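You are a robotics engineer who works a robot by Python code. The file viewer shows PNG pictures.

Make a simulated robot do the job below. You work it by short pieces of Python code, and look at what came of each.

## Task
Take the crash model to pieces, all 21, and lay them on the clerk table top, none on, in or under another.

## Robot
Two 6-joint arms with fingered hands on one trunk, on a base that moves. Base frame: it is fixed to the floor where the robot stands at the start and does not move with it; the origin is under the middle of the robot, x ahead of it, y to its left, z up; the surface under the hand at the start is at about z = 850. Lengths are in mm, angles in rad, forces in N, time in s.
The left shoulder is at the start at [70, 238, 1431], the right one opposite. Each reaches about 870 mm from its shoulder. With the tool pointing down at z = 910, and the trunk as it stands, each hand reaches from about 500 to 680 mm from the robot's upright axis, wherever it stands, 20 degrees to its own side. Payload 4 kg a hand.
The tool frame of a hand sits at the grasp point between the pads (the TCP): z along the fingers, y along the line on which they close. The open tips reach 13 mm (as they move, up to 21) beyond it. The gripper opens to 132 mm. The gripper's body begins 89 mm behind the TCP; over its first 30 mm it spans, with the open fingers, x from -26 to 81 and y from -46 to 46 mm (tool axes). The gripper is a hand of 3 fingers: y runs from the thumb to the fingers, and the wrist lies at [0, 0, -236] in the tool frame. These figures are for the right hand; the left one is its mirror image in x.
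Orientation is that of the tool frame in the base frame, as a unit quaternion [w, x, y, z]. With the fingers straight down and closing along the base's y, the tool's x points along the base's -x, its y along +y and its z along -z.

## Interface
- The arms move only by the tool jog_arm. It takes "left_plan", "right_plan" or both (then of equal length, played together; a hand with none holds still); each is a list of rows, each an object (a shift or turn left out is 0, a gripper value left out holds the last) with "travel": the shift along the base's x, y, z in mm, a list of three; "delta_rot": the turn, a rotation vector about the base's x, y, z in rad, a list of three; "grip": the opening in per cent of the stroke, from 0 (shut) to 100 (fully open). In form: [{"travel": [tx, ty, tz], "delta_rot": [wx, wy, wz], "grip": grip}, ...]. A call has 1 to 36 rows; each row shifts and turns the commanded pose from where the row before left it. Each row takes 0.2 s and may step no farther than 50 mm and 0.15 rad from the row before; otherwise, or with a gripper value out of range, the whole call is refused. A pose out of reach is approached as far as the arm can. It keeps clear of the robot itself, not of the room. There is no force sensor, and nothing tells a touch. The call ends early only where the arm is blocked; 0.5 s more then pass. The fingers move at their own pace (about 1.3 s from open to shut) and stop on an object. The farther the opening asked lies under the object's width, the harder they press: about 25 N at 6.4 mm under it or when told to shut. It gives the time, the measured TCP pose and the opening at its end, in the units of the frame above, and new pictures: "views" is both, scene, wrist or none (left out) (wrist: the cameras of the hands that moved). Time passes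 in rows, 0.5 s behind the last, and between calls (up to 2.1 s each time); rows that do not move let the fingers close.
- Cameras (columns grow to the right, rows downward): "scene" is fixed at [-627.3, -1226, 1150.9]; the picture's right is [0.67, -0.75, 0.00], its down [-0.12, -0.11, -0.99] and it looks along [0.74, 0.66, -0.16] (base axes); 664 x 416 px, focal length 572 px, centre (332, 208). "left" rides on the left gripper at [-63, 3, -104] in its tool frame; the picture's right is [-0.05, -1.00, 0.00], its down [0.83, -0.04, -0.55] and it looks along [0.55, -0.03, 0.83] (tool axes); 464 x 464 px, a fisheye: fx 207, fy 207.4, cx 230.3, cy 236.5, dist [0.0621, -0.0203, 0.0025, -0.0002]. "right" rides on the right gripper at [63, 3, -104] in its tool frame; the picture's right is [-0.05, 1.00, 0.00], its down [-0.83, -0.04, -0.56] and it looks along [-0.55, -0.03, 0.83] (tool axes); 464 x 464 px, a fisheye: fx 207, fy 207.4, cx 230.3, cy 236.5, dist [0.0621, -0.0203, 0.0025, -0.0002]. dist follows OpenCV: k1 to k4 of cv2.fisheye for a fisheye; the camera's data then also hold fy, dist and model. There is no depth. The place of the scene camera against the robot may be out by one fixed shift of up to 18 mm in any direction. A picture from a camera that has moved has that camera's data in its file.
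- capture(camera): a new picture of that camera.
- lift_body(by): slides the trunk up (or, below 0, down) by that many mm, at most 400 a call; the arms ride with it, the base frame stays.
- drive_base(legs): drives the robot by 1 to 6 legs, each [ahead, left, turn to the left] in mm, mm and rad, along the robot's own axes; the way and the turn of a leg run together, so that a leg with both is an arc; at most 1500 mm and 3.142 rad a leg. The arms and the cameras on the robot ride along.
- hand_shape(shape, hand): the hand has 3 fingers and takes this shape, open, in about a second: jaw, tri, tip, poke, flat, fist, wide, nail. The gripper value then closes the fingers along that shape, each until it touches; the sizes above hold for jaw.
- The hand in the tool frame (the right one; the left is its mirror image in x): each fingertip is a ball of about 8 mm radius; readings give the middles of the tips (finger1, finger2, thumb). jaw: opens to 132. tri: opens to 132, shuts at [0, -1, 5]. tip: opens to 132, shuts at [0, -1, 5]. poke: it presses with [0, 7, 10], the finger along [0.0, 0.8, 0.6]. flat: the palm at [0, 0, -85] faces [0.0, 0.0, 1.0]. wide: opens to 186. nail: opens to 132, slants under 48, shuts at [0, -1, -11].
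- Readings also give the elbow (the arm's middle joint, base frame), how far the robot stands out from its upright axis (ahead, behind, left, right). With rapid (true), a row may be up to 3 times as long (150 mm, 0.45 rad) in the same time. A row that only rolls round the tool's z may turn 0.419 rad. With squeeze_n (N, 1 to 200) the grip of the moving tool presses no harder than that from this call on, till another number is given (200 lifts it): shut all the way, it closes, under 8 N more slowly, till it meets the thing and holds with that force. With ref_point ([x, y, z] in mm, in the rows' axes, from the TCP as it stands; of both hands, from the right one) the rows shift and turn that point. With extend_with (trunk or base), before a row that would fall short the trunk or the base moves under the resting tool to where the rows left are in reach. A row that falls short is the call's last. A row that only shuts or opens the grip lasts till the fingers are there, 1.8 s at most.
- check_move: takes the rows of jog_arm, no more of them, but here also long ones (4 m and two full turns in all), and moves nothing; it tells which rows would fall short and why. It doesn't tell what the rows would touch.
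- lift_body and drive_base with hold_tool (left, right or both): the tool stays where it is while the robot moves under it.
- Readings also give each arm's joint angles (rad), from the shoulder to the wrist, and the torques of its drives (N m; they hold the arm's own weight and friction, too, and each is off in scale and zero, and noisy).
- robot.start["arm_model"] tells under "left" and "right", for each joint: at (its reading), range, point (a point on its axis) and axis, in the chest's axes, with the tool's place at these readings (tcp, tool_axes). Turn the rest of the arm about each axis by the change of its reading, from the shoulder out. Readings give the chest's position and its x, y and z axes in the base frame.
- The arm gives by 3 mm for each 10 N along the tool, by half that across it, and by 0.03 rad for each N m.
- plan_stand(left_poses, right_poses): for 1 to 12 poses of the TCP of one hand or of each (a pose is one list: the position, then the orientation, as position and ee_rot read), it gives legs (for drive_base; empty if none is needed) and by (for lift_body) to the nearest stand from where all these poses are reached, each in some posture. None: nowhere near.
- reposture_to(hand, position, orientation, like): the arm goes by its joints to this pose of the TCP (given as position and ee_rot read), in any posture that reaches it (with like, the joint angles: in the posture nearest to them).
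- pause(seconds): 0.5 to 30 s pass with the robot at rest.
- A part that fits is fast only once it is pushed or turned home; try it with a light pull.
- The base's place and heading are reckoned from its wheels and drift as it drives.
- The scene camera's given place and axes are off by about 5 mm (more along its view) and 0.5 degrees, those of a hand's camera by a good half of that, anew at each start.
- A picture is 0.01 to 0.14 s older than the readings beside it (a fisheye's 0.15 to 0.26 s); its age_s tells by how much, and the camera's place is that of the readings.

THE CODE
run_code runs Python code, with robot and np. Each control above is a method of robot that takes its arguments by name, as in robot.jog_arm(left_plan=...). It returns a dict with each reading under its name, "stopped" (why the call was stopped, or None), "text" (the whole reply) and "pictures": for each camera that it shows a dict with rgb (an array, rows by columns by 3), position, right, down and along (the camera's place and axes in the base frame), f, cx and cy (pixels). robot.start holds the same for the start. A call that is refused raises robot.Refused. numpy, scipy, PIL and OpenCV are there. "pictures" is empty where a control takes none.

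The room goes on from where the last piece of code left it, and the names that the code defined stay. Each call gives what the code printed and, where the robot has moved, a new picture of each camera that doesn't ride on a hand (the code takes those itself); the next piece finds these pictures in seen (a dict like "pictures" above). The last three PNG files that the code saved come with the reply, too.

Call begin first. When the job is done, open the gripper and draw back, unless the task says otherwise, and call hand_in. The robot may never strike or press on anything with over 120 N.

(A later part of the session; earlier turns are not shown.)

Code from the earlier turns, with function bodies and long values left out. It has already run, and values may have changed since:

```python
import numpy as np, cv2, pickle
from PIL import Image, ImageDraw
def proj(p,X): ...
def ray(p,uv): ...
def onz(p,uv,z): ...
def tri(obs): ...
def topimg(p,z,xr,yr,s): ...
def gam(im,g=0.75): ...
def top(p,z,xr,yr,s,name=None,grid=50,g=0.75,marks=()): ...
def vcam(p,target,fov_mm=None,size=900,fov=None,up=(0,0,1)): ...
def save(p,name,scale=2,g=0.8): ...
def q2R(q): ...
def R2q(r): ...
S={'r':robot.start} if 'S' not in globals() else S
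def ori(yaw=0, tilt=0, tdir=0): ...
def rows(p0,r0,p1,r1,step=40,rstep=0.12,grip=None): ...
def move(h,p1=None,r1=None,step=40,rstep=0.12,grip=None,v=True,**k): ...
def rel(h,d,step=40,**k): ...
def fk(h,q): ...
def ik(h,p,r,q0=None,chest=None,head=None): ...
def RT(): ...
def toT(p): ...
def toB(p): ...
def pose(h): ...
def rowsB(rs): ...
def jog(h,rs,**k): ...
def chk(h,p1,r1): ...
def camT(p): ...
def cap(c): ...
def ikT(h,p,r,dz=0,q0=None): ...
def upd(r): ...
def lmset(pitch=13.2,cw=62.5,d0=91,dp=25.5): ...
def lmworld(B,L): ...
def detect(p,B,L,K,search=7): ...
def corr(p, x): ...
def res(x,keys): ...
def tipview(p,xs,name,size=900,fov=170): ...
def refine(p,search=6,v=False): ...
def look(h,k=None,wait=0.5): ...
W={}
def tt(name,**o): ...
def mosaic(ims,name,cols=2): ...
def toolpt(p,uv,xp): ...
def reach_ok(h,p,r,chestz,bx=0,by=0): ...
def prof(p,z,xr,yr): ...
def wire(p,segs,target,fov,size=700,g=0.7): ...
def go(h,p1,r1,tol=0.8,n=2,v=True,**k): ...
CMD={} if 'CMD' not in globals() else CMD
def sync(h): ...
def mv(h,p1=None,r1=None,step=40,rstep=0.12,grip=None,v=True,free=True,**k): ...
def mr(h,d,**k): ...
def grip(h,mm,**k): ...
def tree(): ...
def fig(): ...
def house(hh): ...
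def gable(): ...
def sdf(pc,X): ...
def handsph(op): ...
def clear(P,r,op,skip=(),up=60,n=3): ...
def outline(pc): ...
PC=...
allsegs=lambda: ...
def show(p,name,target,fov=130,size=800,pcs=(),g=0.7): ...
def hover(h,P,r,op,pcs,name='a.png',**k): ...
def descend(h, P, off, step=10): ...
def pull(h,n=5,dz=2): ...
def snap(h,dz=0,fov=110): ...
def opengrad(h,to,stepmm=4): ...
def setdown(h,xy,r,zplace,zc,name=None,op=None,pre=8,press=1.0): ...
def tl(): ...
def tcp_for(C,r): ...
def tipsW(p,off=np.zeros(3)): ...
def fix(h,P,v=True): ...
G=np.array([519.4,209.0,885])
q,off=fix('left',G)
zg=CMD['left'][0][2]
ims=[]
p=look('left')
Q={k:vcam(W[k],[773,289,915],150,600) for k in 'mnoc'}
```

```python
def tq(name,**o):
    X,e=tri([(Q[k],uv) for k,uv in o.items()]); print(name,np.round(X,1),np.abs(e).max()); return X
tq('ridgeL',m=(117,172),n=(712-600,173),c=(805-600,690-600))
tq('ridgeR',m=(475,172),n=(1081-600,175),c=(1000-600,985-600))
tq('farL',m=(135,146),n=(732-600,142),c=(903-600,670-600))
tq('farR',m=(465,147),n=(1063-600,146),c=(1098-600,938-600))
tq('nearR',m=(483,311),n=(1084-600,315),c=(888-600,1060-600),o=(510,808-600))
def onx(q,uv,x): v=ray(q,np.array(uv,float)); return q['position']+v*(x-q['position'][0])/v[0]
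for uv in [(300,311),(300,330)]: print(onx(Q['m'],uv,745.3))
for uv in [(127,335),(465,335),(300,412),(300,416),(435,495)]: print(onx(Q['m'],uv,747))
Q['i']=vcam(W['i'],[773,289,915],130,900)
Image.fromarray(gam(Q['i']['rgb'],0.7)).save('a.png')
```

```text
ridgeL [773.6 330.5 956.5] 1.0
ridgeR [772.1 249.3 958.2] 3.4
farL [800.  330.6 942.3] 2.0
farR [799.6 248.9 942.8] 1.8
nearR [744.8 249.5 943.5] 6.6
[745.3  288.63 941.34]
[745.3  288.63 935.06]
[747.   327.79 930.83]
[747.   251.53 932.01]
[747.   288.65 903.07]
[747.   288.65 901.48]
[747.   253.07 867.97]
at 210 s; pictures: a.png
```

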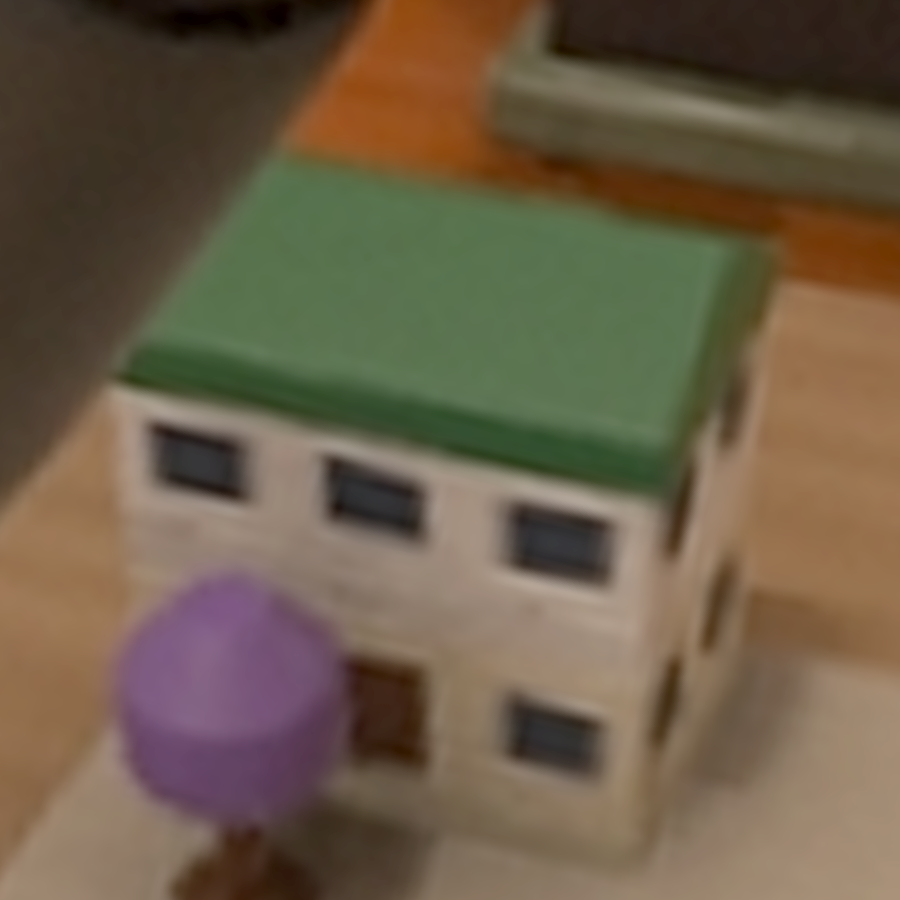

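```python
def gable(): return [('b',0,0,0,6.5,27.7,41),('b',0,0,6.5,14,20,41),('b',0,0,14,21,8,41)]
PC['cream']=dict(at=[772.8,289.2,866,0],g=house(35)); PC['white']=dict(at=[772.8,289.2,901,0],g=house(35)); PC['groof']=dict(at=[772.8,289.3,936,0],g=gable())
for cz in (1290,1260,1230):
    print(cz)
    for P,t in [([773,289,950],0),([773,289,1000],0),([773,289,923],5),([773,289,888],8),([700,420,990],0),([690,540,980],0),([690,540,866],0),([640,410,866],8),([640,410,960],8),([716,297,915],0),([716,297,985],0)]:
        q,e,el=ikT('left',P,ori(-180,t,0),dz=cz-1431); print('  ',P,t,q,e,el)
print(ikT('right',[600,-250,1180],ori(0,65,0)),chk('right',[600,-250,1180],ori(0,65,0)))
```

```text
1290
   [773, 289, 950] 0 [ 1.18  0.08  0.    0.46  0.03 -1.64 -1.64] 0.0 [ 457.  265. 1196.]
   [773, 289, 1000] 0 [ 1.2   0.08  0.    0.58  0.03 -1.78 -1.64] 0.0 [ 459.  266. 1202.]
   [773, 289, 923] 5 [ 1.01  0.09  0.    0.7   0.05 -1.62 -1.64] 0.0 [ 437.  267. 1145.]
   [773, 289, 888] 8 [ 0.93  0.09  0.    0.73  0.06 -1.52 -1.64] 0.0 [ 424.  266. 1123.]
   [700, 420, 990] 0 [ 0.91  0.37  0.    1.04  0.24 -1.97 -1.77] 0.0 [ 405.  354. 1130.]
   [690, 540, 980] 0 [ 1.07  0.54  0.    0.64  0.25 -1.77 -2.  ] 0.0 [ 406.  403. 1183.]
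   [690, 540, 866] 0 [ 1.13  0.49  0.    0.19  0.21 -1.35 -2.06] 4.6 [ 419.  389. 1196.]
   [640, 410, 866] 8 [ 0.43  0.44  0.    1.41  0.43 -1.71 -1.64] 0.0 [ 298.  376. 1039.]
   [640, 410, 960] 8 [ 0.53  0.5   0.    1.55  0.49 -1.94 -1.58] 0.0 [ 320.  392. 1063.]
   [716, 297, 915] 0 [ 0.83  0.11  0.    1.01  0.08 -1.84 -1.63] 0.0 [ 405.  275. 1096.]
   [716, 297, 985] 0 [ 0.9   0.12  0.    1.11  0.08 -2.01 -1.63] 0.0 [ 418.  277. 1115.]
1260
   [773, 289, 950] 0 [ 1.18  0.08  0.    0.54  0.03 -1.73 -1.64] 0.0 [ 458.  266. 1167.]
   [773, 289, 1000] 0 [ 1.23  0.09  0.    0.6   0.03 -1.84 -1.64] 0.0 [ 462.  265. 1182.]
   [773, 289, 923] 5 [ 1.02  0.09  0.    0.76  0.05 -1.7  -1.63] 0.0 [ 439.  267. 1119.]
   [773, 289, 888] 8 [ 0.94  0.09  0.    0.82  0.06 -1.61 -1.63] 0.0 [ 425.  268. 1095.]
   [700, 420, 990] 0 [ 0.97  0.37  0.    1.03  0.23 -2.01 -1.78] 6.2 [ 413.  354. 1114.]
   [690, 540, 980] 0 [ 1.1   0.54  0.    0.68  0.24 -1.83 -2.  ] 0.0 [ 409.  404. 1162.]
   [690, 540, 866] 0 [ 1.11  0.5   0.    0.31  0.21 -1.47 -2.05] 0.0 [ 416.  392. 1162.]
   [640, 410, 866] 8 [ 0.45  0.46  0.    1.46  0.45 -1.79 -1.62] 0.0 [ 303.  382. 1015.]
   [640, 410, 960] 8 [ 0.58  0.51  0.    1.57  0.52 -2.01 -1.57] 0.9 [ 328.  396. 1043.]
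   [716, 297, 915] 0 [ 0.85  0.12  0.    1.06  0.08 -1.92 -1.63] 0.0 [ 410.  276. 1073.]
   [716, 297, 985] 0 [ 0.97  0.12  0.    1.05  0.08 -2.01 -1.63] 15.1 [ 429.  278. 1103.]
1230
   [773, 289, 950] 0 [ 1.21  0.08  0.    0.59  0.03 -1.8  -1.64] 0.0 [ 460.  266. 1145.]
   [773, 289, 1000] 0 [ 1.28  0.09  0.    0.61  0.03 -1.89 -1.64] 0.0 [ 465.  266. 1166.]
   [773, 289, 923] 5 [ 1.05  0.09  0.    0.81  0.05 -1.77 -1.63] 0.0 [ 442.  268. 1097.]
   [773, 289, 888] 8 [ 0.95  0.09  0.    0.87  0.06 -1.69 -1.63] 0.0 [ 429.  268. 1070.]
   [700, 420, 990] 0 [ 1.06  0.36  0.    0.93  0.21 -2.01 -1.8 ] 19.5 [ 427.  353. 1110.]
   [690, 540, 980] 0 [ 1.15  0.55  0.    0.7   0.23 -1.89 -2.  ] 0.0 [ 413.  405. 1144.]
   [690, 540, 866] 0 [ 1.05  0.52  0.    0.5   0.25 -1.61 -2.02] 0.0 [ 407.  397. 1118.]
   [640, 410, 866] 8 [ 0.49  0.48  0.    1.51  0.47 -1.86 -1.6 ] 0.0 [309. 387. 993.]
   [640, 410, 960] 8 [ 0.59  0.57  0.    1.62  0.6  -2.01 -1.53] 12.8 [ 325.  411. 1021.]
   [716, 297, 915] 0 [ 0.89  0.12  0.    1.1   0.08 -1.98 -1.63] 0.0 [ 416.  277. 1052.]
   [716, 297, 985] 0 [ 1.07  0.12  0.    0.93  0.07 -2.01 -1.65] 28.4 [ 444.  276. 1104.]
(array([-0.2 ,  0.13,  0.  ,  2.42,  0.04, -1.09, -1.46]), 0.0, array([ 118., -277., 1114.])) every row is in reach
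at 210 s; pictures: scene
```

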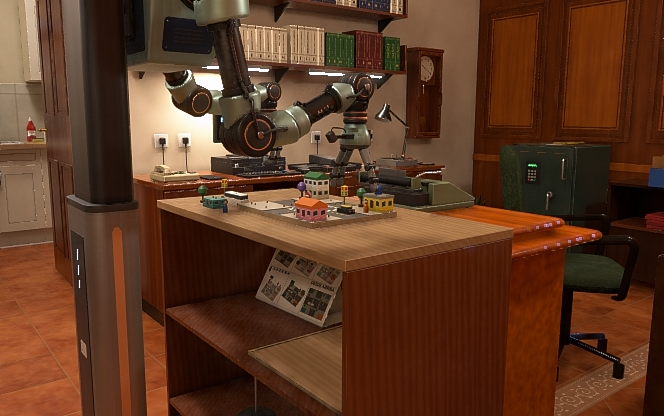

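```python
mv('right',[560,-240,1100],ori(0,25,0))
mv('right',[620,-250,1180],ori(0,65,0))
mv('left',[720,400,1000],ori(-180))
r=upd(robot.lift_body(by=-141,hold_tool='left')); print(toT(S['r']['chest position']),pose('left')[0],pose('right')[0],toT(S['r']['right_elbow']),toT(S['r']['left_elbow']))
sync('left'); sync('right')
print(clear([772.8,289.3,950.6],ori(-180),100,skip=['groof']))
q,off=hover('left',[772.8,289.3,995],ori(-180),100,['groof'])
```

```text
right at [ 559.2 -239.9 1100.1] err [-0.8  0.1  0.1] rot [-3. -6. -3.] open 132.1
right at [ 619.4 -250.4 1180.4] err [-0.6 -0.4  0.4] rot [1. 0. 3.] open 132.1
left at [719.6 400.1 998.6] err [-0.4  0.1 -1.4] rot [ 2.  0. -1.] open 31.3
[  83.61    0.25 1289.4 ] [ 720.71  400.47 1000.1 ] [ 620.19 -251.08 1041.6 ] [ 136.39 -275.45  969.1 ] [ 420.07  335.95 1147.1 ]
[(12.5, 'white'), (39.7, 'cream'), (58.2, 'purple')]
left at [771.4 285.5 993.7] err [-1.4 -3.8 -1.3] rot [2. 0. 1.] open 98.2
marks 25 shift [-0.2  1.  -0.9] turn [ 0.1 -0.5  2.7] rms 0.18
TCP offset [-0.2  1.2 -0.9]
at 219 s; pictures: scene, a.png
```

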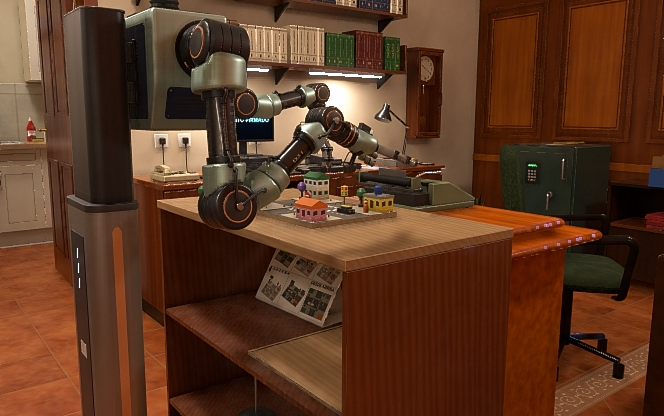

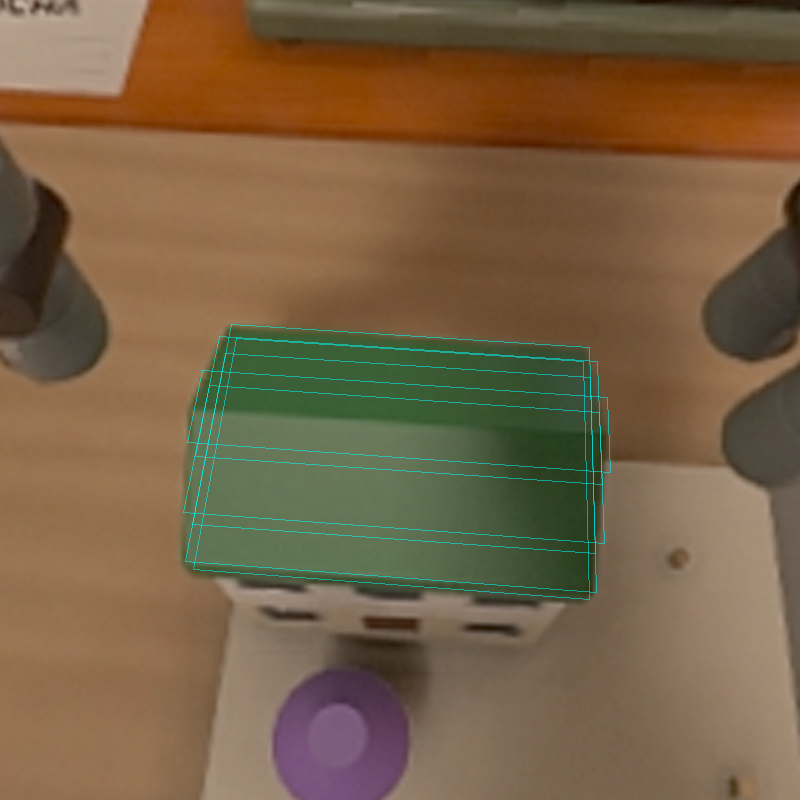

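```python
G=np.array([772.6,289.6,950.5]); descend('left',G,off); q,off=fix('left',G)
ims=[]; snap('left',-10,160); grip('left',75,squeeze_n=22); snap('left',-10,160); zg=CMD['left'][0][2]
pull('left',7,2); snap('left',-10,160)
ims.append(gam(vcam(cap('scene'),[773,289,930],200,600)['rgb'],0.7))
mosaic(ims,'a.png'); print(zg)
```

```text
left at [773.7 291.2 950.1] err [-0.   0.3 -2. ] rot [ 2.  0. -2.] open 98.2
marks 21 shift [-1.   0.7 -1.5] turn [-0.2 -0.5  2.1] rms 0.22
left to go [-0.3 -2.6  1.8]
opening 76.9 [[-12.4, 46.4, 4.6], [11.3, 47.5, 4.8], [0.0, -45.6, 3.8]]
    [773.44 289.64 953.  ] [15.46, 0.95, -1.62, 7.71, -0.33, 0.02, 0.16]
    [ 1.4  0.4 -0.3] [15.8, 0.66, -1.68, 7.94, -0.41, 0.13, 0.15] 77.8 [[-12.4, 46.4, 4.6], [11.3, 47.5, 4.8], [0.5, -47.5, 4.5]]
    [ 1.1  0.4 -1. ] [15.25, 0.6, -1.69, 7.73, -0.3, -0.09, 0.17] 77.6 [[-12.4, 46.4, 4.6], [11.3, 47.5, 4.8], [0.5, -47.5, 4.5]]
    [-0.7  0.3 -0.9] [15.56, 1.09, -1.65, 7.9, -0.36, -0.1, 0.15] 77.6 [[-12.4, 46.4, 4.6], [11.3, 47.5, 4.8], [0.5, -47.5, 4.5]]
    [-0.   0.3  0.2] [15.83, 0.33, -1.64, 7.4, -0.35, 0.12, 0.17] 77.6 [[-12.4, 46.4, 4.6], [11.3, 47.5, 4.8], [0.5, -47.5, 4.5]]
    [ 0.4  0.6 -0.7] [15.23, 1.05, -1.69, 7.92, -0.32, -0.03, 0.15] 77.6 [[-12.4, 46.4, 4.6], [11.3, 47.5, 4.8], [0.5, -47.5, 4.5]]
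    [ 0.   1.8 -0.6] [15.53, 0.34, -1.64, 8.12, -0.35, -0.12, 0.22] 77.6 [[-12.4, 46.4, 4.6], [11.3, 47.5, 4.8], [0.5, -47.5, 4.5]]
    [-0.1  2.7 -1. ] [15.68, 0.98, -1.6, 7.71, -0.3, -0.06, 0.15] 77.6 [[-12.4, 46.4, 4.6], [11.3, 47.5, 4.8], [0.5, -47.5, 4.5]]
952.905979083299
at 228 s; pictures: scene, a.png
```

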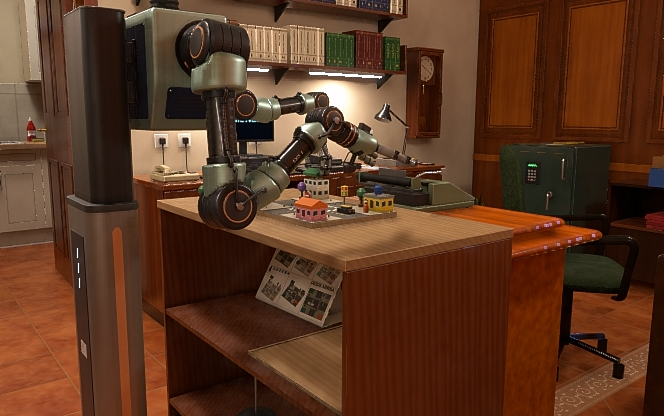

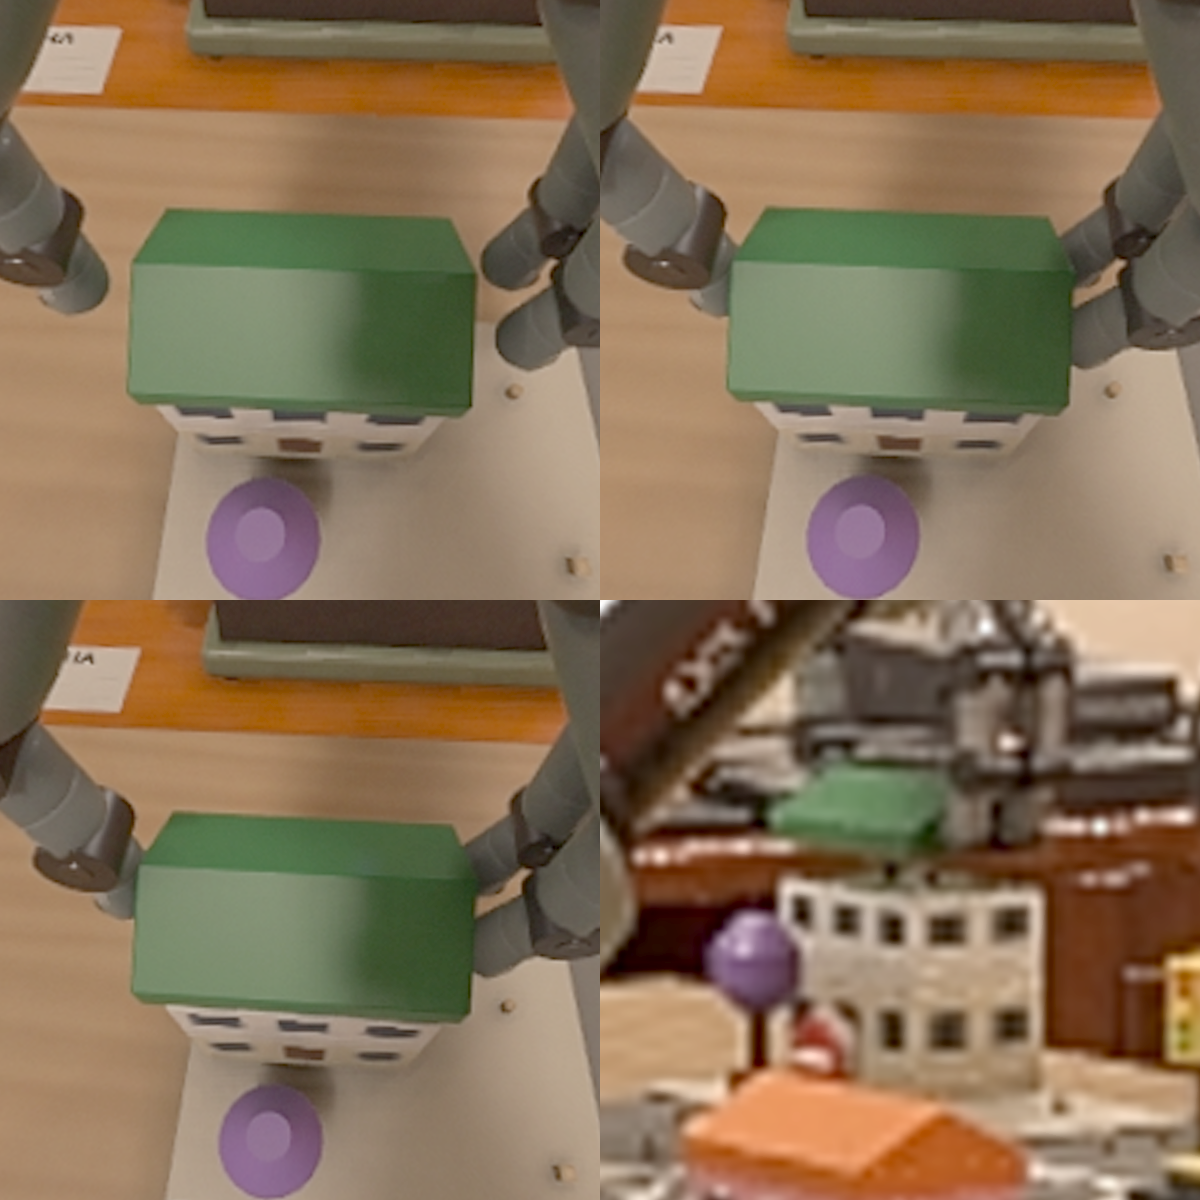

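```python
print(clear([628,420,865.5],ori(-180),98,skip=['groof']),ikT('left',[628,420,925],ori(-180)))
mr('left',[0,0,12],step=8)
mv('left',[740,425,975],step=25); mv('left',[700,425,935],step=25); mv('left',[628,420,920],step=25)
setdown('left',[628,420],ori(-180),865.5,920,press=0)
ims=[]; snap('left',0,170); opengrad('left',98); snap('left',0,170)
mosaic(ims,'a.png')
```

```text
[(18.2, 'board'), (55.8, 'bus'), (72.3, 'purple')] (array([ 0.57,  0.46,  0.  ,  1.39,  0.42, -1.97, -1.66]), 0.0, array([ 329.,  382., 1064.]))
left at [772.9 289.2 979.3] err [-0.6  0.3  0.4] rot [ 1. -2.  1.] open 77.6
left at [741.  426.5 975.5] err [1.  1.5 0.5] rot [-1.  0.  1.] open 77.6
left at [701.7 426.3 935.7] err [1.7 1.3 0.7] rot [ 1. -1.  0.] open 77.6
left at [626.3 420.4 920.3] err [-1.7  0.4  0.3] rot [ 1. -1.  0.] open 77.6
left at [626.1 419.2 871.6] err [-1.9 -0.8 -1.9] rot [0. 0. 1.] open 77.6
    [10.61, 4.05, -1.66, 6.61, -0.39, 0.11, 0.14] 77.6
left at [628.5 420.  866.2] err [1.1 0.2 0.7] rot [ 2.  2. -2.] open 77.6
    [10.05, 4.04, -1.65, 6.28, -0.45, 0.37, 0.1] 77.6
opened 96.7
at 239 s; pictures: scene, a.png
```

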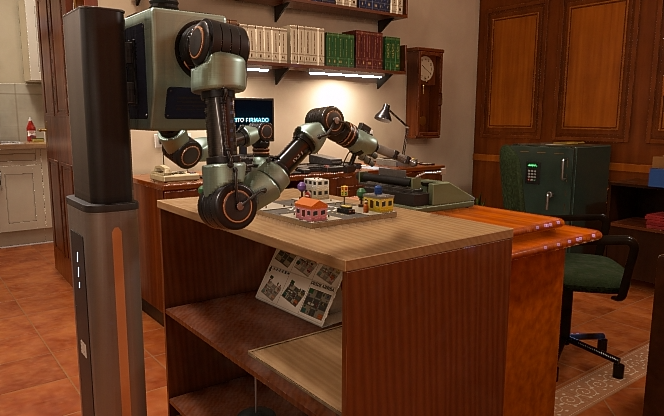

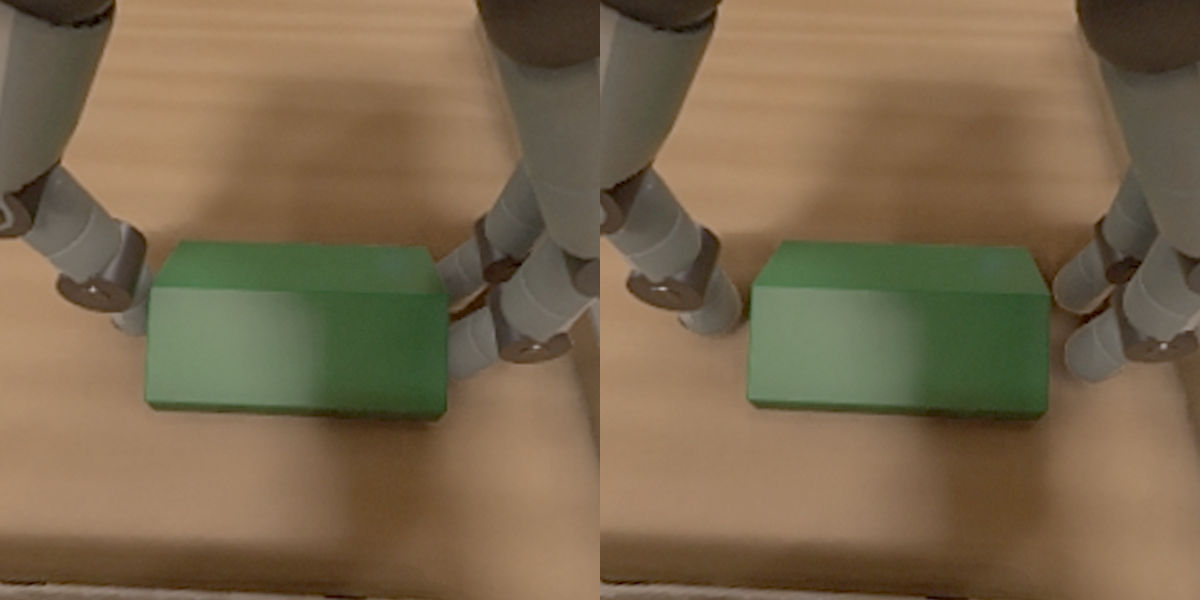

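```python
mr('left',[0,0,50],step=15); PC['groof']['at']=[628,420,848,0]
r6=ori(-180,6,0)
mv('left',[700,425,940],r6,step=30,v=False); mv('left',[745,420,980],step=30,v=False)
G=tcp_for([772.8,289.2,920],r6); print(G,clear(G,r6,96,skip=['white']))
q,off=hover('left',G+[0,0,55],r6,96,['white'])
print(ikT('left',[665,545,872],r6),ikT('left',[665,545,950],r6),clear([665,545,872],r6,96,skip=['white']))
```

```text
left at [627.3 421.6 914.7] err [-0.2  1.8 -0.8] rot [ 2.  0. -2.] open 96.8
[772.32 289.2  924.57] [(15.6, 'cream'), (45.6, 'board'), (50.1, 'purple')]
left at [772.9 289.2 980.7] err [0.6 0.  1.1] rot [2. 0. 1.] open 97.1
marks 21 shift [-1.2  0.9 -0.6] turn [-0.5 -0.6  3.1] rms 0.19
TCP offset [-1.1  1.1 -0.5]
(array([ 0.74,  0.59,  0.  ,  0.82,  0.46, -1.54, -1.96]), 0.0, array([ 352.,  415., 1112.])) (array([ 0.78,  0.64,  0.  ,  0.99,  0.49, -1.74, -1.91]), 0.0, array([ 352.,  427., 1127.])) [(20.1, 'groof'), (63.8, 'tlA'), (85.2, 'bus')]
at 244 s; pictures: scene, a.png
```

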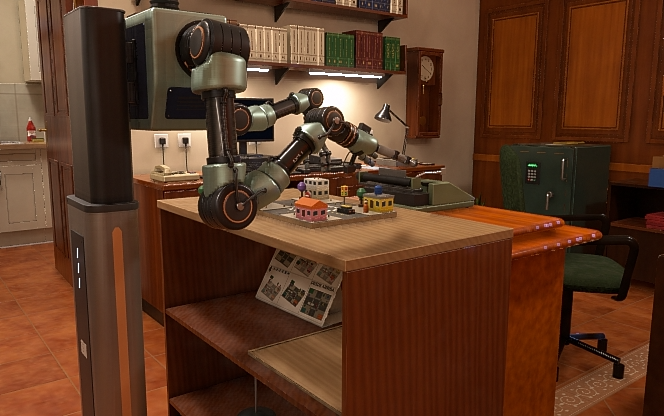

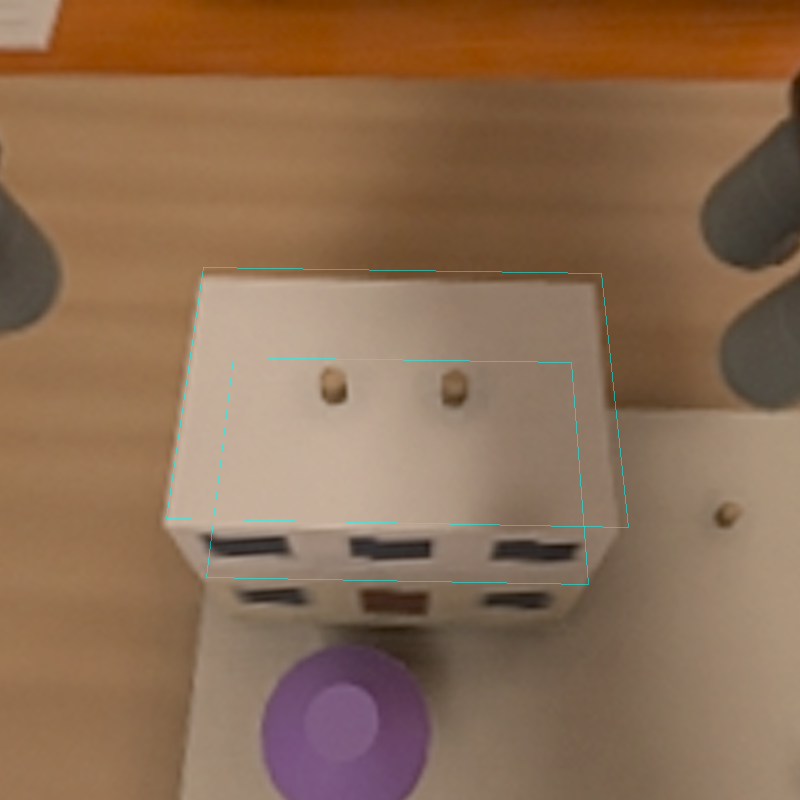

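```python
G=tcp_for([772.5,289.6,919],r6); descend('left',G,off); q,off=fix('left',G)
ims=[]; grip('left',71,squeeze_n=24); snap('left',-10,160); zg=CMD['left'][0][2]
pull('left',7,2); snap('left',-10,160)
ims.append(gam(vcam(cap('scene'),[773,289,920],200,600)['rgb'],0.7))
mosaic(ims,'a.png'); print(zg)
```

```text
left at [772.7 288.5 923. ] err [-0.8  0.2 -1.8] rot [-0.  0. -1.] open 97.1
marks 15 shift [-2.2  0.5 -0.6] turn [ 0.  -0.1  2.9] rms 0.19
left to go [1.3 0.3 0.8]
opening 72.3 [[-11.3, 43.5, 5.1], [12.7, 43.1, 5.0], [0.1, -47.3, 4.1]]
    [774.45 286.98 925.4 ] [14.67, 2.58, -1.68, 7.66, -0.85, 0.12, 0.15]
    [ 1.2 -1.2 -1.7] [14.89, 2.5, -1.62, 8.42, -0.92, 0.09, 0.16] 72.9 [[-11.3, 43.5, 5.1], [12.7, 43.1, 5.0], [-0.3, -49.0, 4.7]]
    [ 1.  -1.1 -1.6] [15.53, 1.82, -1.67, 7.87, -0.64, -0.01, 0.14] 72.5 [[-11.3, 43.5, 5.1], [12.7, 43.1, 5.0], [-0.3, -49.0, 4.7]]
    [ 0.9  0.4 -0.4] [15.45, 1.71, -1.67, 7.75, -0.55, 0.27, 0.12] 73.2 [[-11.3, 43.5, 5.1], [12.7, 43.1, 5.0], [-0.3, -49.0, 4.7]]
    [ 1.  -0.6  1. ] [15.54, 1.0, -1.7, 8.18, -0.5, 0.15, 0.13] 72.5 [[-12.5, 42.4, 4.9], [12.7, 43.1, 5.0], [-0.3, -49.0, 4.7]]
    [-1.   0.7 -1.5] [14.97, 1.08, -1.62, 7.64, -0.32, 0.26, 0.14] 72.6 [[-12.5, 42.4, 4.9], [12.7, 43.1, 5.0], [-0.3, -49.0, 4.7]]
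    [ 0.3  0.1 -0.7] [15.14, 0.92, -1.66, 8.11, -0.32, 0.05, 0.18] 72.7 [[-12.5, 42.4, 4.9], [12.7, 43.1, 5.0], [-0.3, -49.0, 4.7]]
    [-0.  -0.8 -1.1] [15.35, 0.6, -1.66, 8.17, -0.34, 0.06, 0.17] 72.9 [[-12.5, 42.4, 4.9], [12.7, 43.1, 5.0], [-0.3, -49.0, 4.7]]
924.8971637645798
at 253 s; pictures: scene, a.png
```

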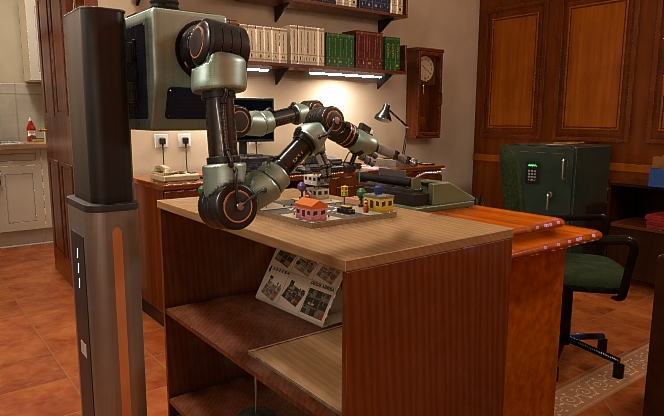

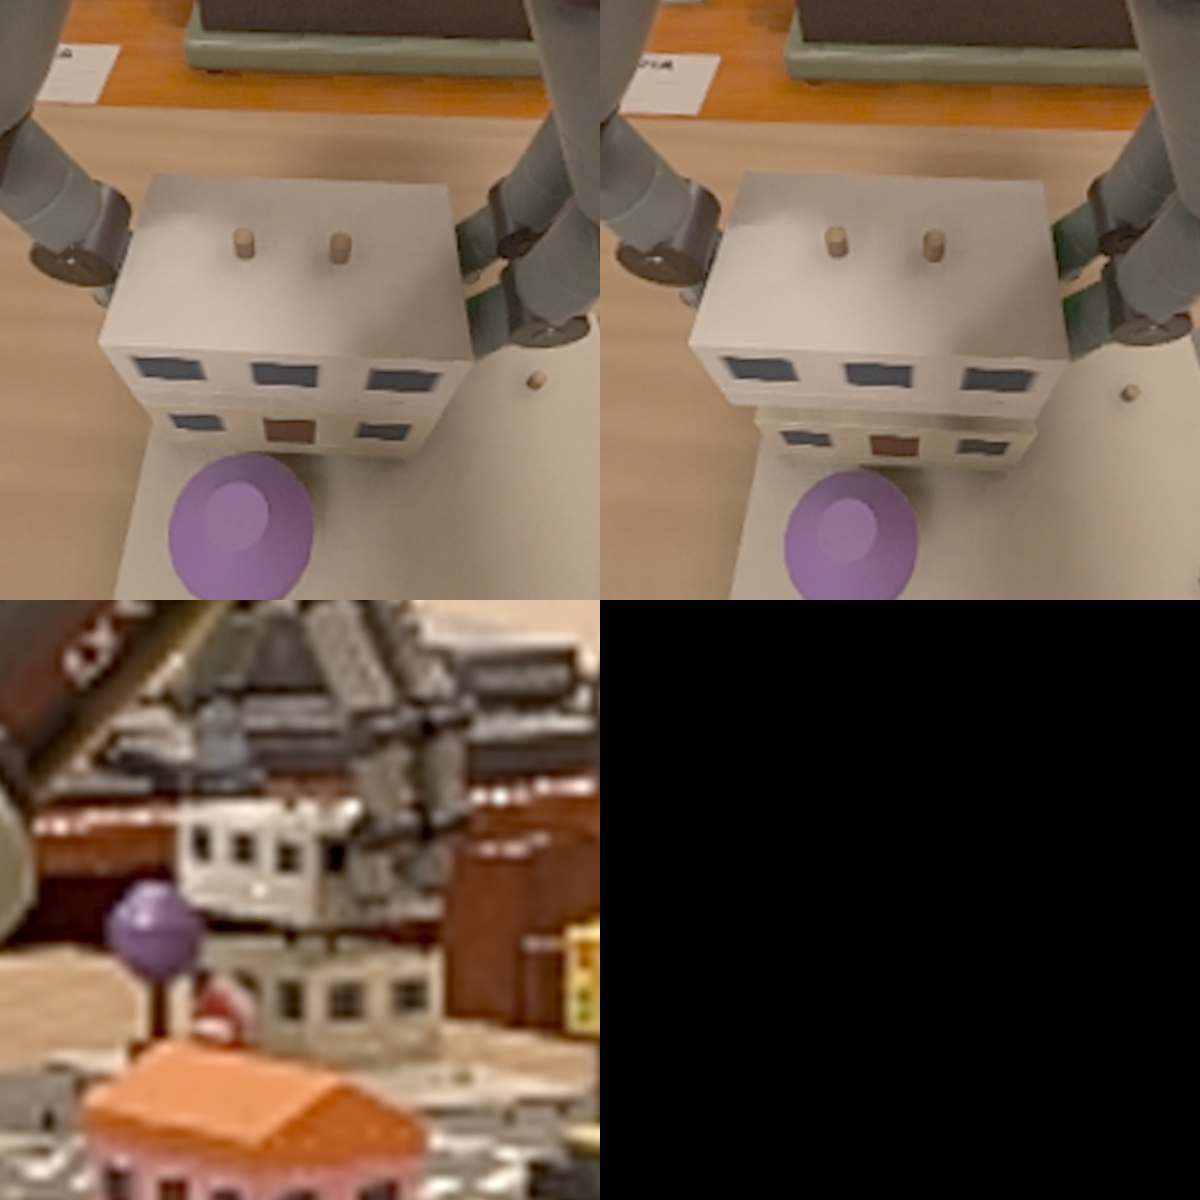

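```python
mr('left',[0,0,30],step=10)
mv('left',[750,420,968],step=25,v=False)
setdown('left',[668,548],r6,zg-52,950,press=1)
ims=[]; snap('left',0,170); opengrad('left',96); snap('left',0,170)
mr('left',[0,0,70],step=15); PC['white']['at']=[668,548,848,0]
r8=ori(-180,8,0)
mv('left',[750,420,965],r8,step=30,v=False)
G=tcp_for([772.5,289.4,884],r8); print(G,clear(G,r8,96,skip=['cream']))
mv('left',[772,289.4,965],step=30,v=False)
q,off=hover('left',G+[0,0,55],r8,96,['cream'],name='b.png')
mosaic(ims,'a.png')
```

```text
left at [776.2 287.  968. ] err [ 1.8 -1.5 -0.9] rot [-0. -2.  1.] open 72.9
left at [667.4 547.8 881.8] err [-0.6 -0.2  0.9] rot [-2. -0.  0.] open 72.8
    [12.02, 6.07, -1.65, 7.14, -0.32, 0.22, 0.12] 72.8
left at [667.6 546.5 872.1] err [-0.2 -1.5  0.2] rot [-1. -0.  0.] open 72.8
    [11.34, 6.27, -1.68, 7.7, -0.23, 0.2, 0.15] 72.8
opened 92.5
left at [667.9 547.1 943.4] err [ 0.1 -0.8  1.5] rot [1. 0. 0.] open 92.5
[771.86 289.4  888.56] [(9.2, 'board'), (44.9, 'purple'), (116.3, 'groof')]
left at [773.  289.6 944.4] err [1.2 0.2 0.8] rot [-5. -2. -0.] open 92.5
marks 18 shift [-1.9  0.9 -0.6] turn [ 0.1 -0.3  2.2] rms 0.15
TCP offset [-1.9  1.1 -0.6]
at 269 s; pictures: scene, b.png, a.png
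```

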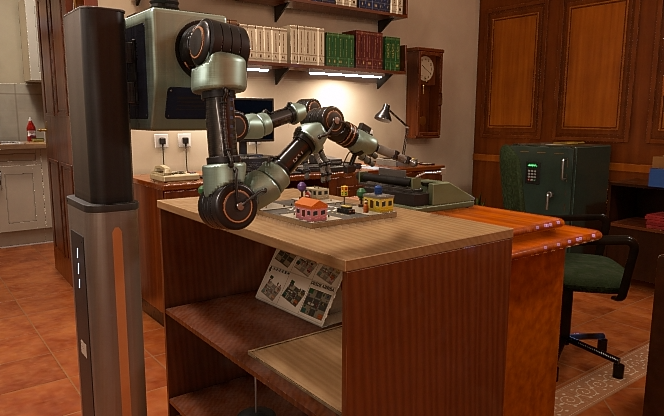

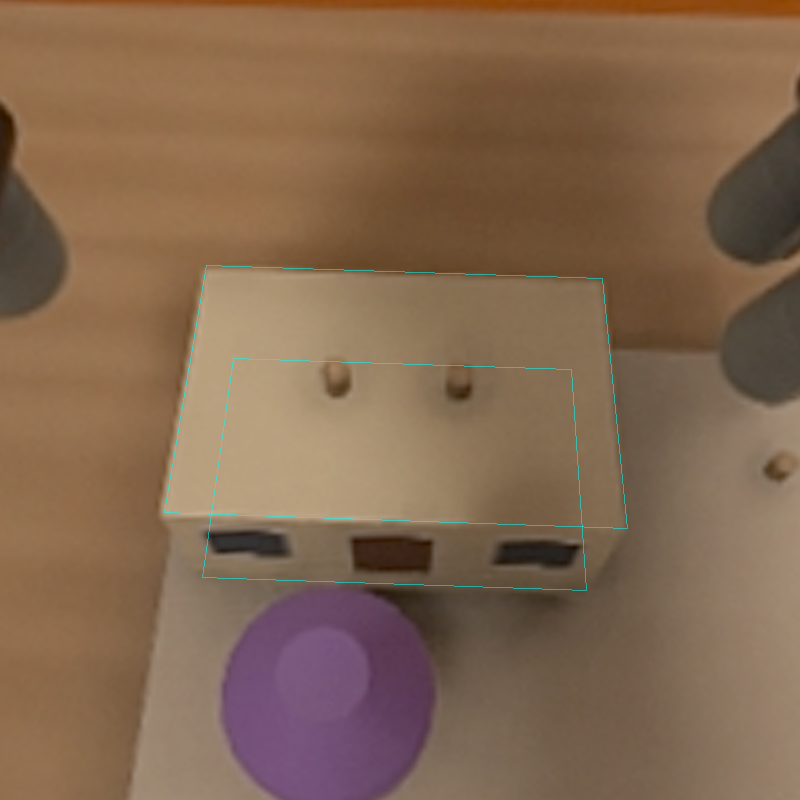

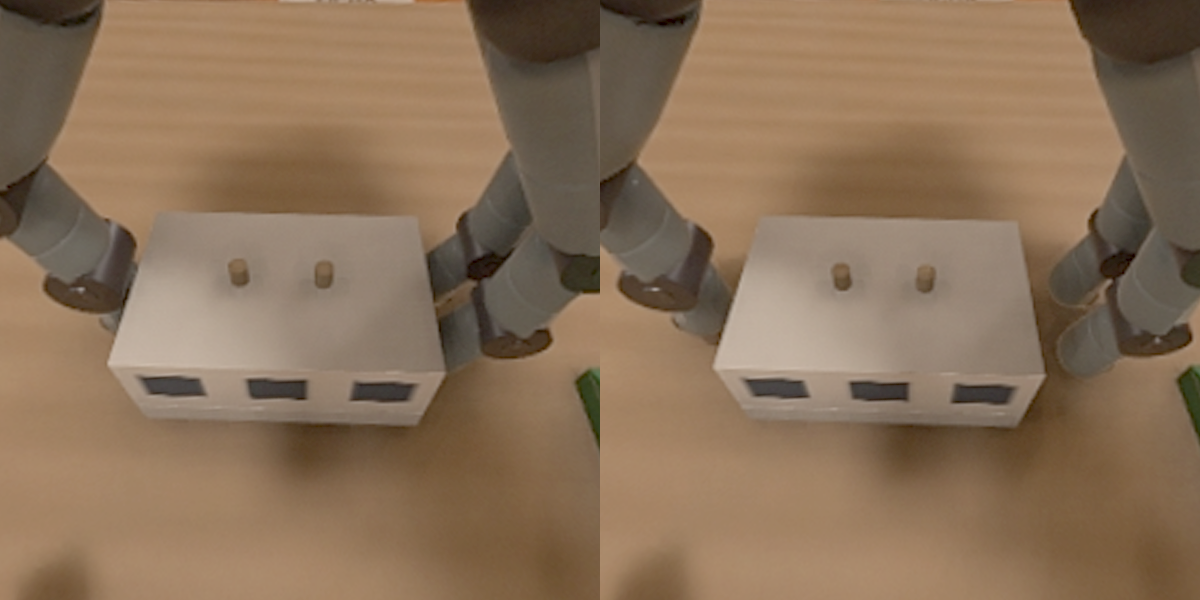

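```python
descend('left',G,off); q,off=fix('left',G)
ims=[]; grip('left',71,squeeze_n=24); snap('left',-10,160); zg=CMD['left'][0][2]
pull('left',7,2); snap('left',-10,160)
mosaic(ims,'a.png'); print(zg)
print(ikT('left',[722,425,870],r8),clear([722,425,870],r8,96,skip=['cream']))
```

```text
left at [772.1 287.9 888.3] err [-0.8 -0.6 -0.1] rot [-2. -1. -0.] open 92.5
marks 7 shift [-0.2  1.3 -0.2] turn [0.2 0.3 2.4] rms 0.08
left to go [-0.1 -0.3  0.3]
opening 72.6 [[-11.5, 43.0, 4.7], [12.2, 44.4, 4.9], [0.4, -47.4, 3.3]]
    [772.26 287.79 888.1 ] [15.15, 2.76, -1.62, 8.03, -0.84, 0.54, 0.13]
    [-0.2 -0.7 -1.5] [15.91, 2.92, -1.69, 8.72, -0.81, 0.37, 0.09] 72.7 [[-11.5, 43.0, 4.7], [12.2, 44.4, 4.9], [0.4, -47.4, 3.3]]
    [ 0.  -0.1 -1.6] [15.25, 2.88, -1.69, 8.38, -0.91, 0.3, 0.12] 73.3 [[-11.5, 43.0, 4.7], [12.2, 44.4, 4.9], [0.4, -47.4, 3.3]]
    [-0.9 -1.3 -2.3] [16.05, 3.3, -1.59, 8.82, -1.07, 0.46, 0.14] 73.0 [[-12.3, 43.6, 4.5], [12.2, 44.4, 4.9], [0.4, -47.4, 3.3]]
    [-0.4 -0.4  0.5] [14.65, 0.83, -1.65, 7.83, -0.32, 0.24, 0.14] 72.9 [[-11.9, 43.2, 5.0], [12.4, 43.2, 6.6], [-0.2, -48.4, 4.5]]
    [-0.6  0.4 -0.8] [14.82, 1.02, -1.62, 8.05, -0.32, 0.14, 0.16] 72.9 [[-11.7, 42.7, 5.8], [12.4, 43.2, 6.6], [-0.2, -48.4, 4.5]]
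    [-0.1 -0.7 -0.6] [15.02, 1.02, -1.7, 8.13, -0.32, 0.13, 0.17] 72.9 [[-11.7, 42.7, 5.8], [12.4, 43.2, 6.6], [-0.2, -48.4, 4.5]]
    [-0.8  0.3 -1.7] [14.87, 0.96, -1.65, 8.22, -0.31, 0.08, 0.18] 72.9 [[-11.7, 42.7, 5.8], [12.4, 43.2, 6.6], [-0.2, -48.4, 4.5]]
888.3453494148164
(array([ 0.77,  0.35,  0.  ,  0.89,  0.28, -1.55, -1.79]), 0.0, array([ 382.,  348., 1097.])) [(24.5, 'board'), (26.7, 'white'), (43.5, 'purple')]
at 279 s; pictures: scene, a.png
```

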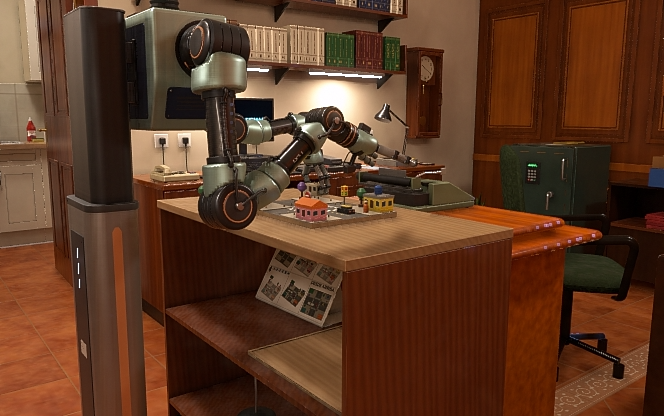

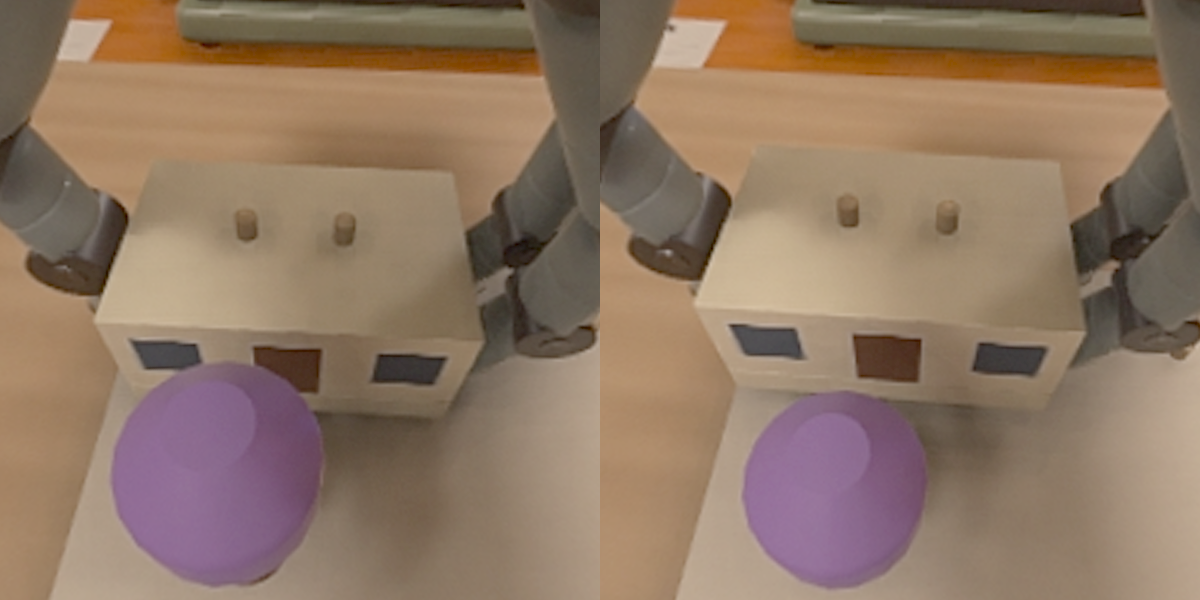

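```python
mr('left',[0,0,60],step=10)
mv('left',[755,425,962],step=25,v=False)
setdown('left',[725,425],r8,zg-18,945,press=1)
ims=[]; snap('left',0,170); opengrad('left',96); snap('left',0,170)
mr('left',[0,0,90],step=15); PC['cream']['at']=[725,425,848,0]
mv('left',[720,400,965],ori(-180),grip=50/1.32,step=30,v=False)
q,off=hover('left',[716,298.5,960],ori(-180),50,['purple'],name='b.png')
mosaic(ims,'a.png')
```

```text
left at [773.3 288.6 962.1] err [ 0.7  0.3 -0.2] rot [ 1. -2.  0.] open 72.9
left at [724.6 425.8 877.9] err [-0.4  0.8 -0.4] rot [-0.  2.  2.] open 72.9
    [12.91, 3.5, -1.7, 8.2, -0.26, 0.19, 0.15] 72.9
left at [723.9 425.9 869.3] err [-0.9  0.7 -0. ] rot [2. 2. 1.] open 72.9
    [13.57, 3.29, -1.7, 7.73, -0.32, 0.24, 0.12] 72.9
opened 94.2
left at [723.6 425.2 958.1] err [-1.3 -0.  -1.2] rot [2. 2. 1.] open 94.2
left at [715.8 295.3 959.5] err [-0.2 -3.2 -0.5] rot [-2. -0.  1.] open 49.5
marks 28 shift [-0.1 -0.6 -0. ] turn [ 1.4 -1.2  1.1] rms 0.2
TCP offset [-0.  -0.4  0.1]
at 293 s; pictures: scene, b.png, a.png
```

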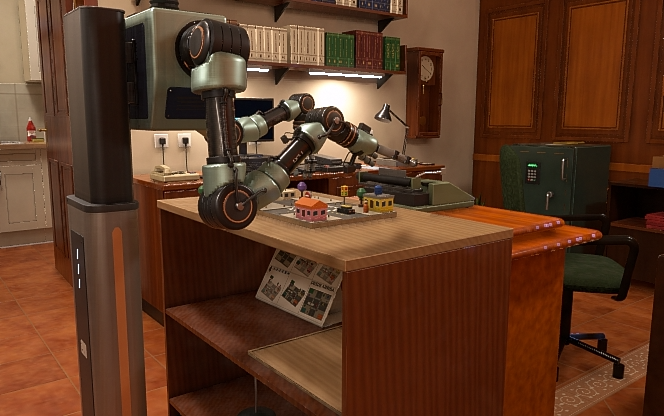

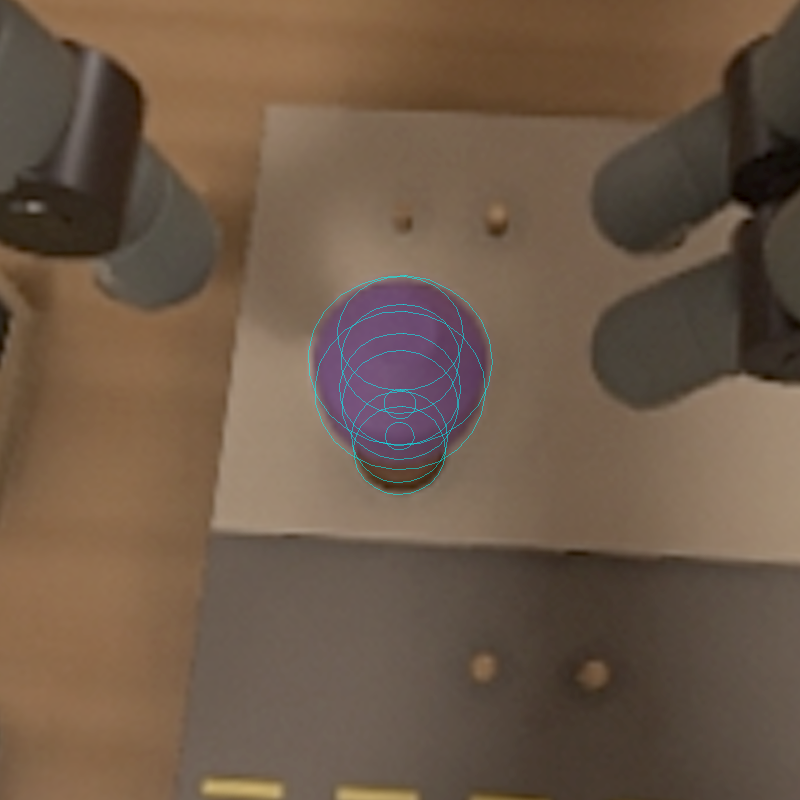

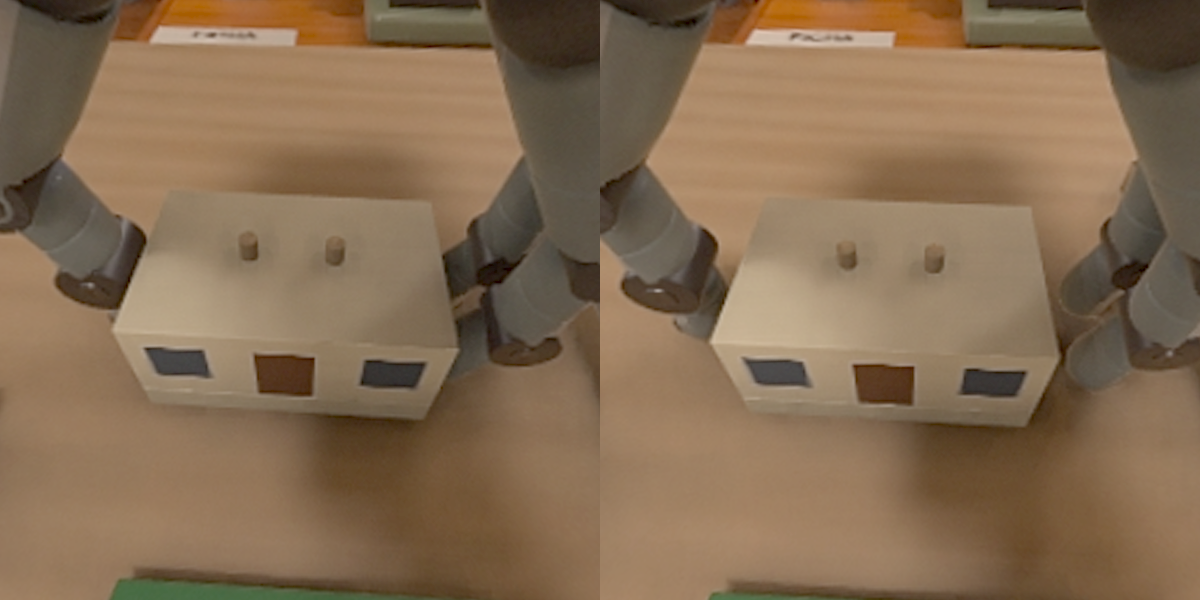

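```python
G=np.array([716,298.3,914]); descend('left',G,off); q,off=fix('left',G)
ims=[]; snap('left',0,100); grip('left',19,squeeze_n=10); snap('left',0,100); zg=CMD['left'][0][2]
pull('left',6,2); snap('left',0,100)
ims.append(gam(vcam(cap('scene'),[716,298,910],200,600)['rgb'],0.7))
mosaic(ims,'a.png'); print(zg)
```

```text
left at [718.7 301.4 914.2] err [2.2 0.6 0.2] rot [-1. -0.  0.] open 49.5
marks 22 shift [-2.1  0.2 -1.2] turn [ 0.  -0.6  1.1] rms 0.17
left to go [-0.5 -3.2  0.9]
opening 25.3 [[-12.3, 19.5, 4.7], [12.5, 19.6, 5.1], [0.4, -19.9, 3.0]]
    [717.44 296.75 916.1 ] [13.51, 1.54, -1.64, 7.54, -0.39, -0.01, 0.15]
    [ 1.4 -0.7  0.8] [13.7, 0.76, -1.66, 7.25, -0.31, 0.02, 0.14] 24.1 [[-11.8, 19.0, 5.9], [12.5, 19.6, 5.1], [-0.2, -18.5, 3.8]]
    [-0.8  0.6  0.1] [13.25, 1.27, -1.62, 7.58, -0.28, -0.04, 0.18] 23.6 [[-11.8, 19.0, 5.9], [12.3, 18.7, 5.3], [-0.2, -18.5, 3.8]]
    [ 1.  -1.  -0.6] [13.9, 1.41, -1.62, 7.66, -0.27, -0.08, 0.17] 23.6 [[-11.8, 19.0, 5.9], [12.3, 18.7, 5.3], [-0.2, -18.5, 3.8]]
    [ 0.5 -0.1  0.4] [13.77, 1.0, -1.62, 7.55, -0.32, -0.09, 0.16] 23.6 [[-11.8, 19.0, 5.9], [12.3, 18.7, 5.3], [-0.2, -18.5, 3.8]]
    [1.3 0.4 0. ] [13.9, 1.53, -1.65, 7.59, -0.31, -0.06, 0.15] 23.6 [[-11.8, 19.0, 5.9], [12.3, 18.7, 5.3], [-0.2, -18.5, 3.8]]
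    [-0.  -0.4  0.6] [13.87, 1.04, -1.64, 7.02, -0.32, 0.12, 0.13] 23.6 [[-11.8, 19.0, 5.9], [12.3, 18.7, 5.3], [-0.2, -18.5, 3.8]]
914.7588166142459
at 301 s; pictures: scene, a.png
```

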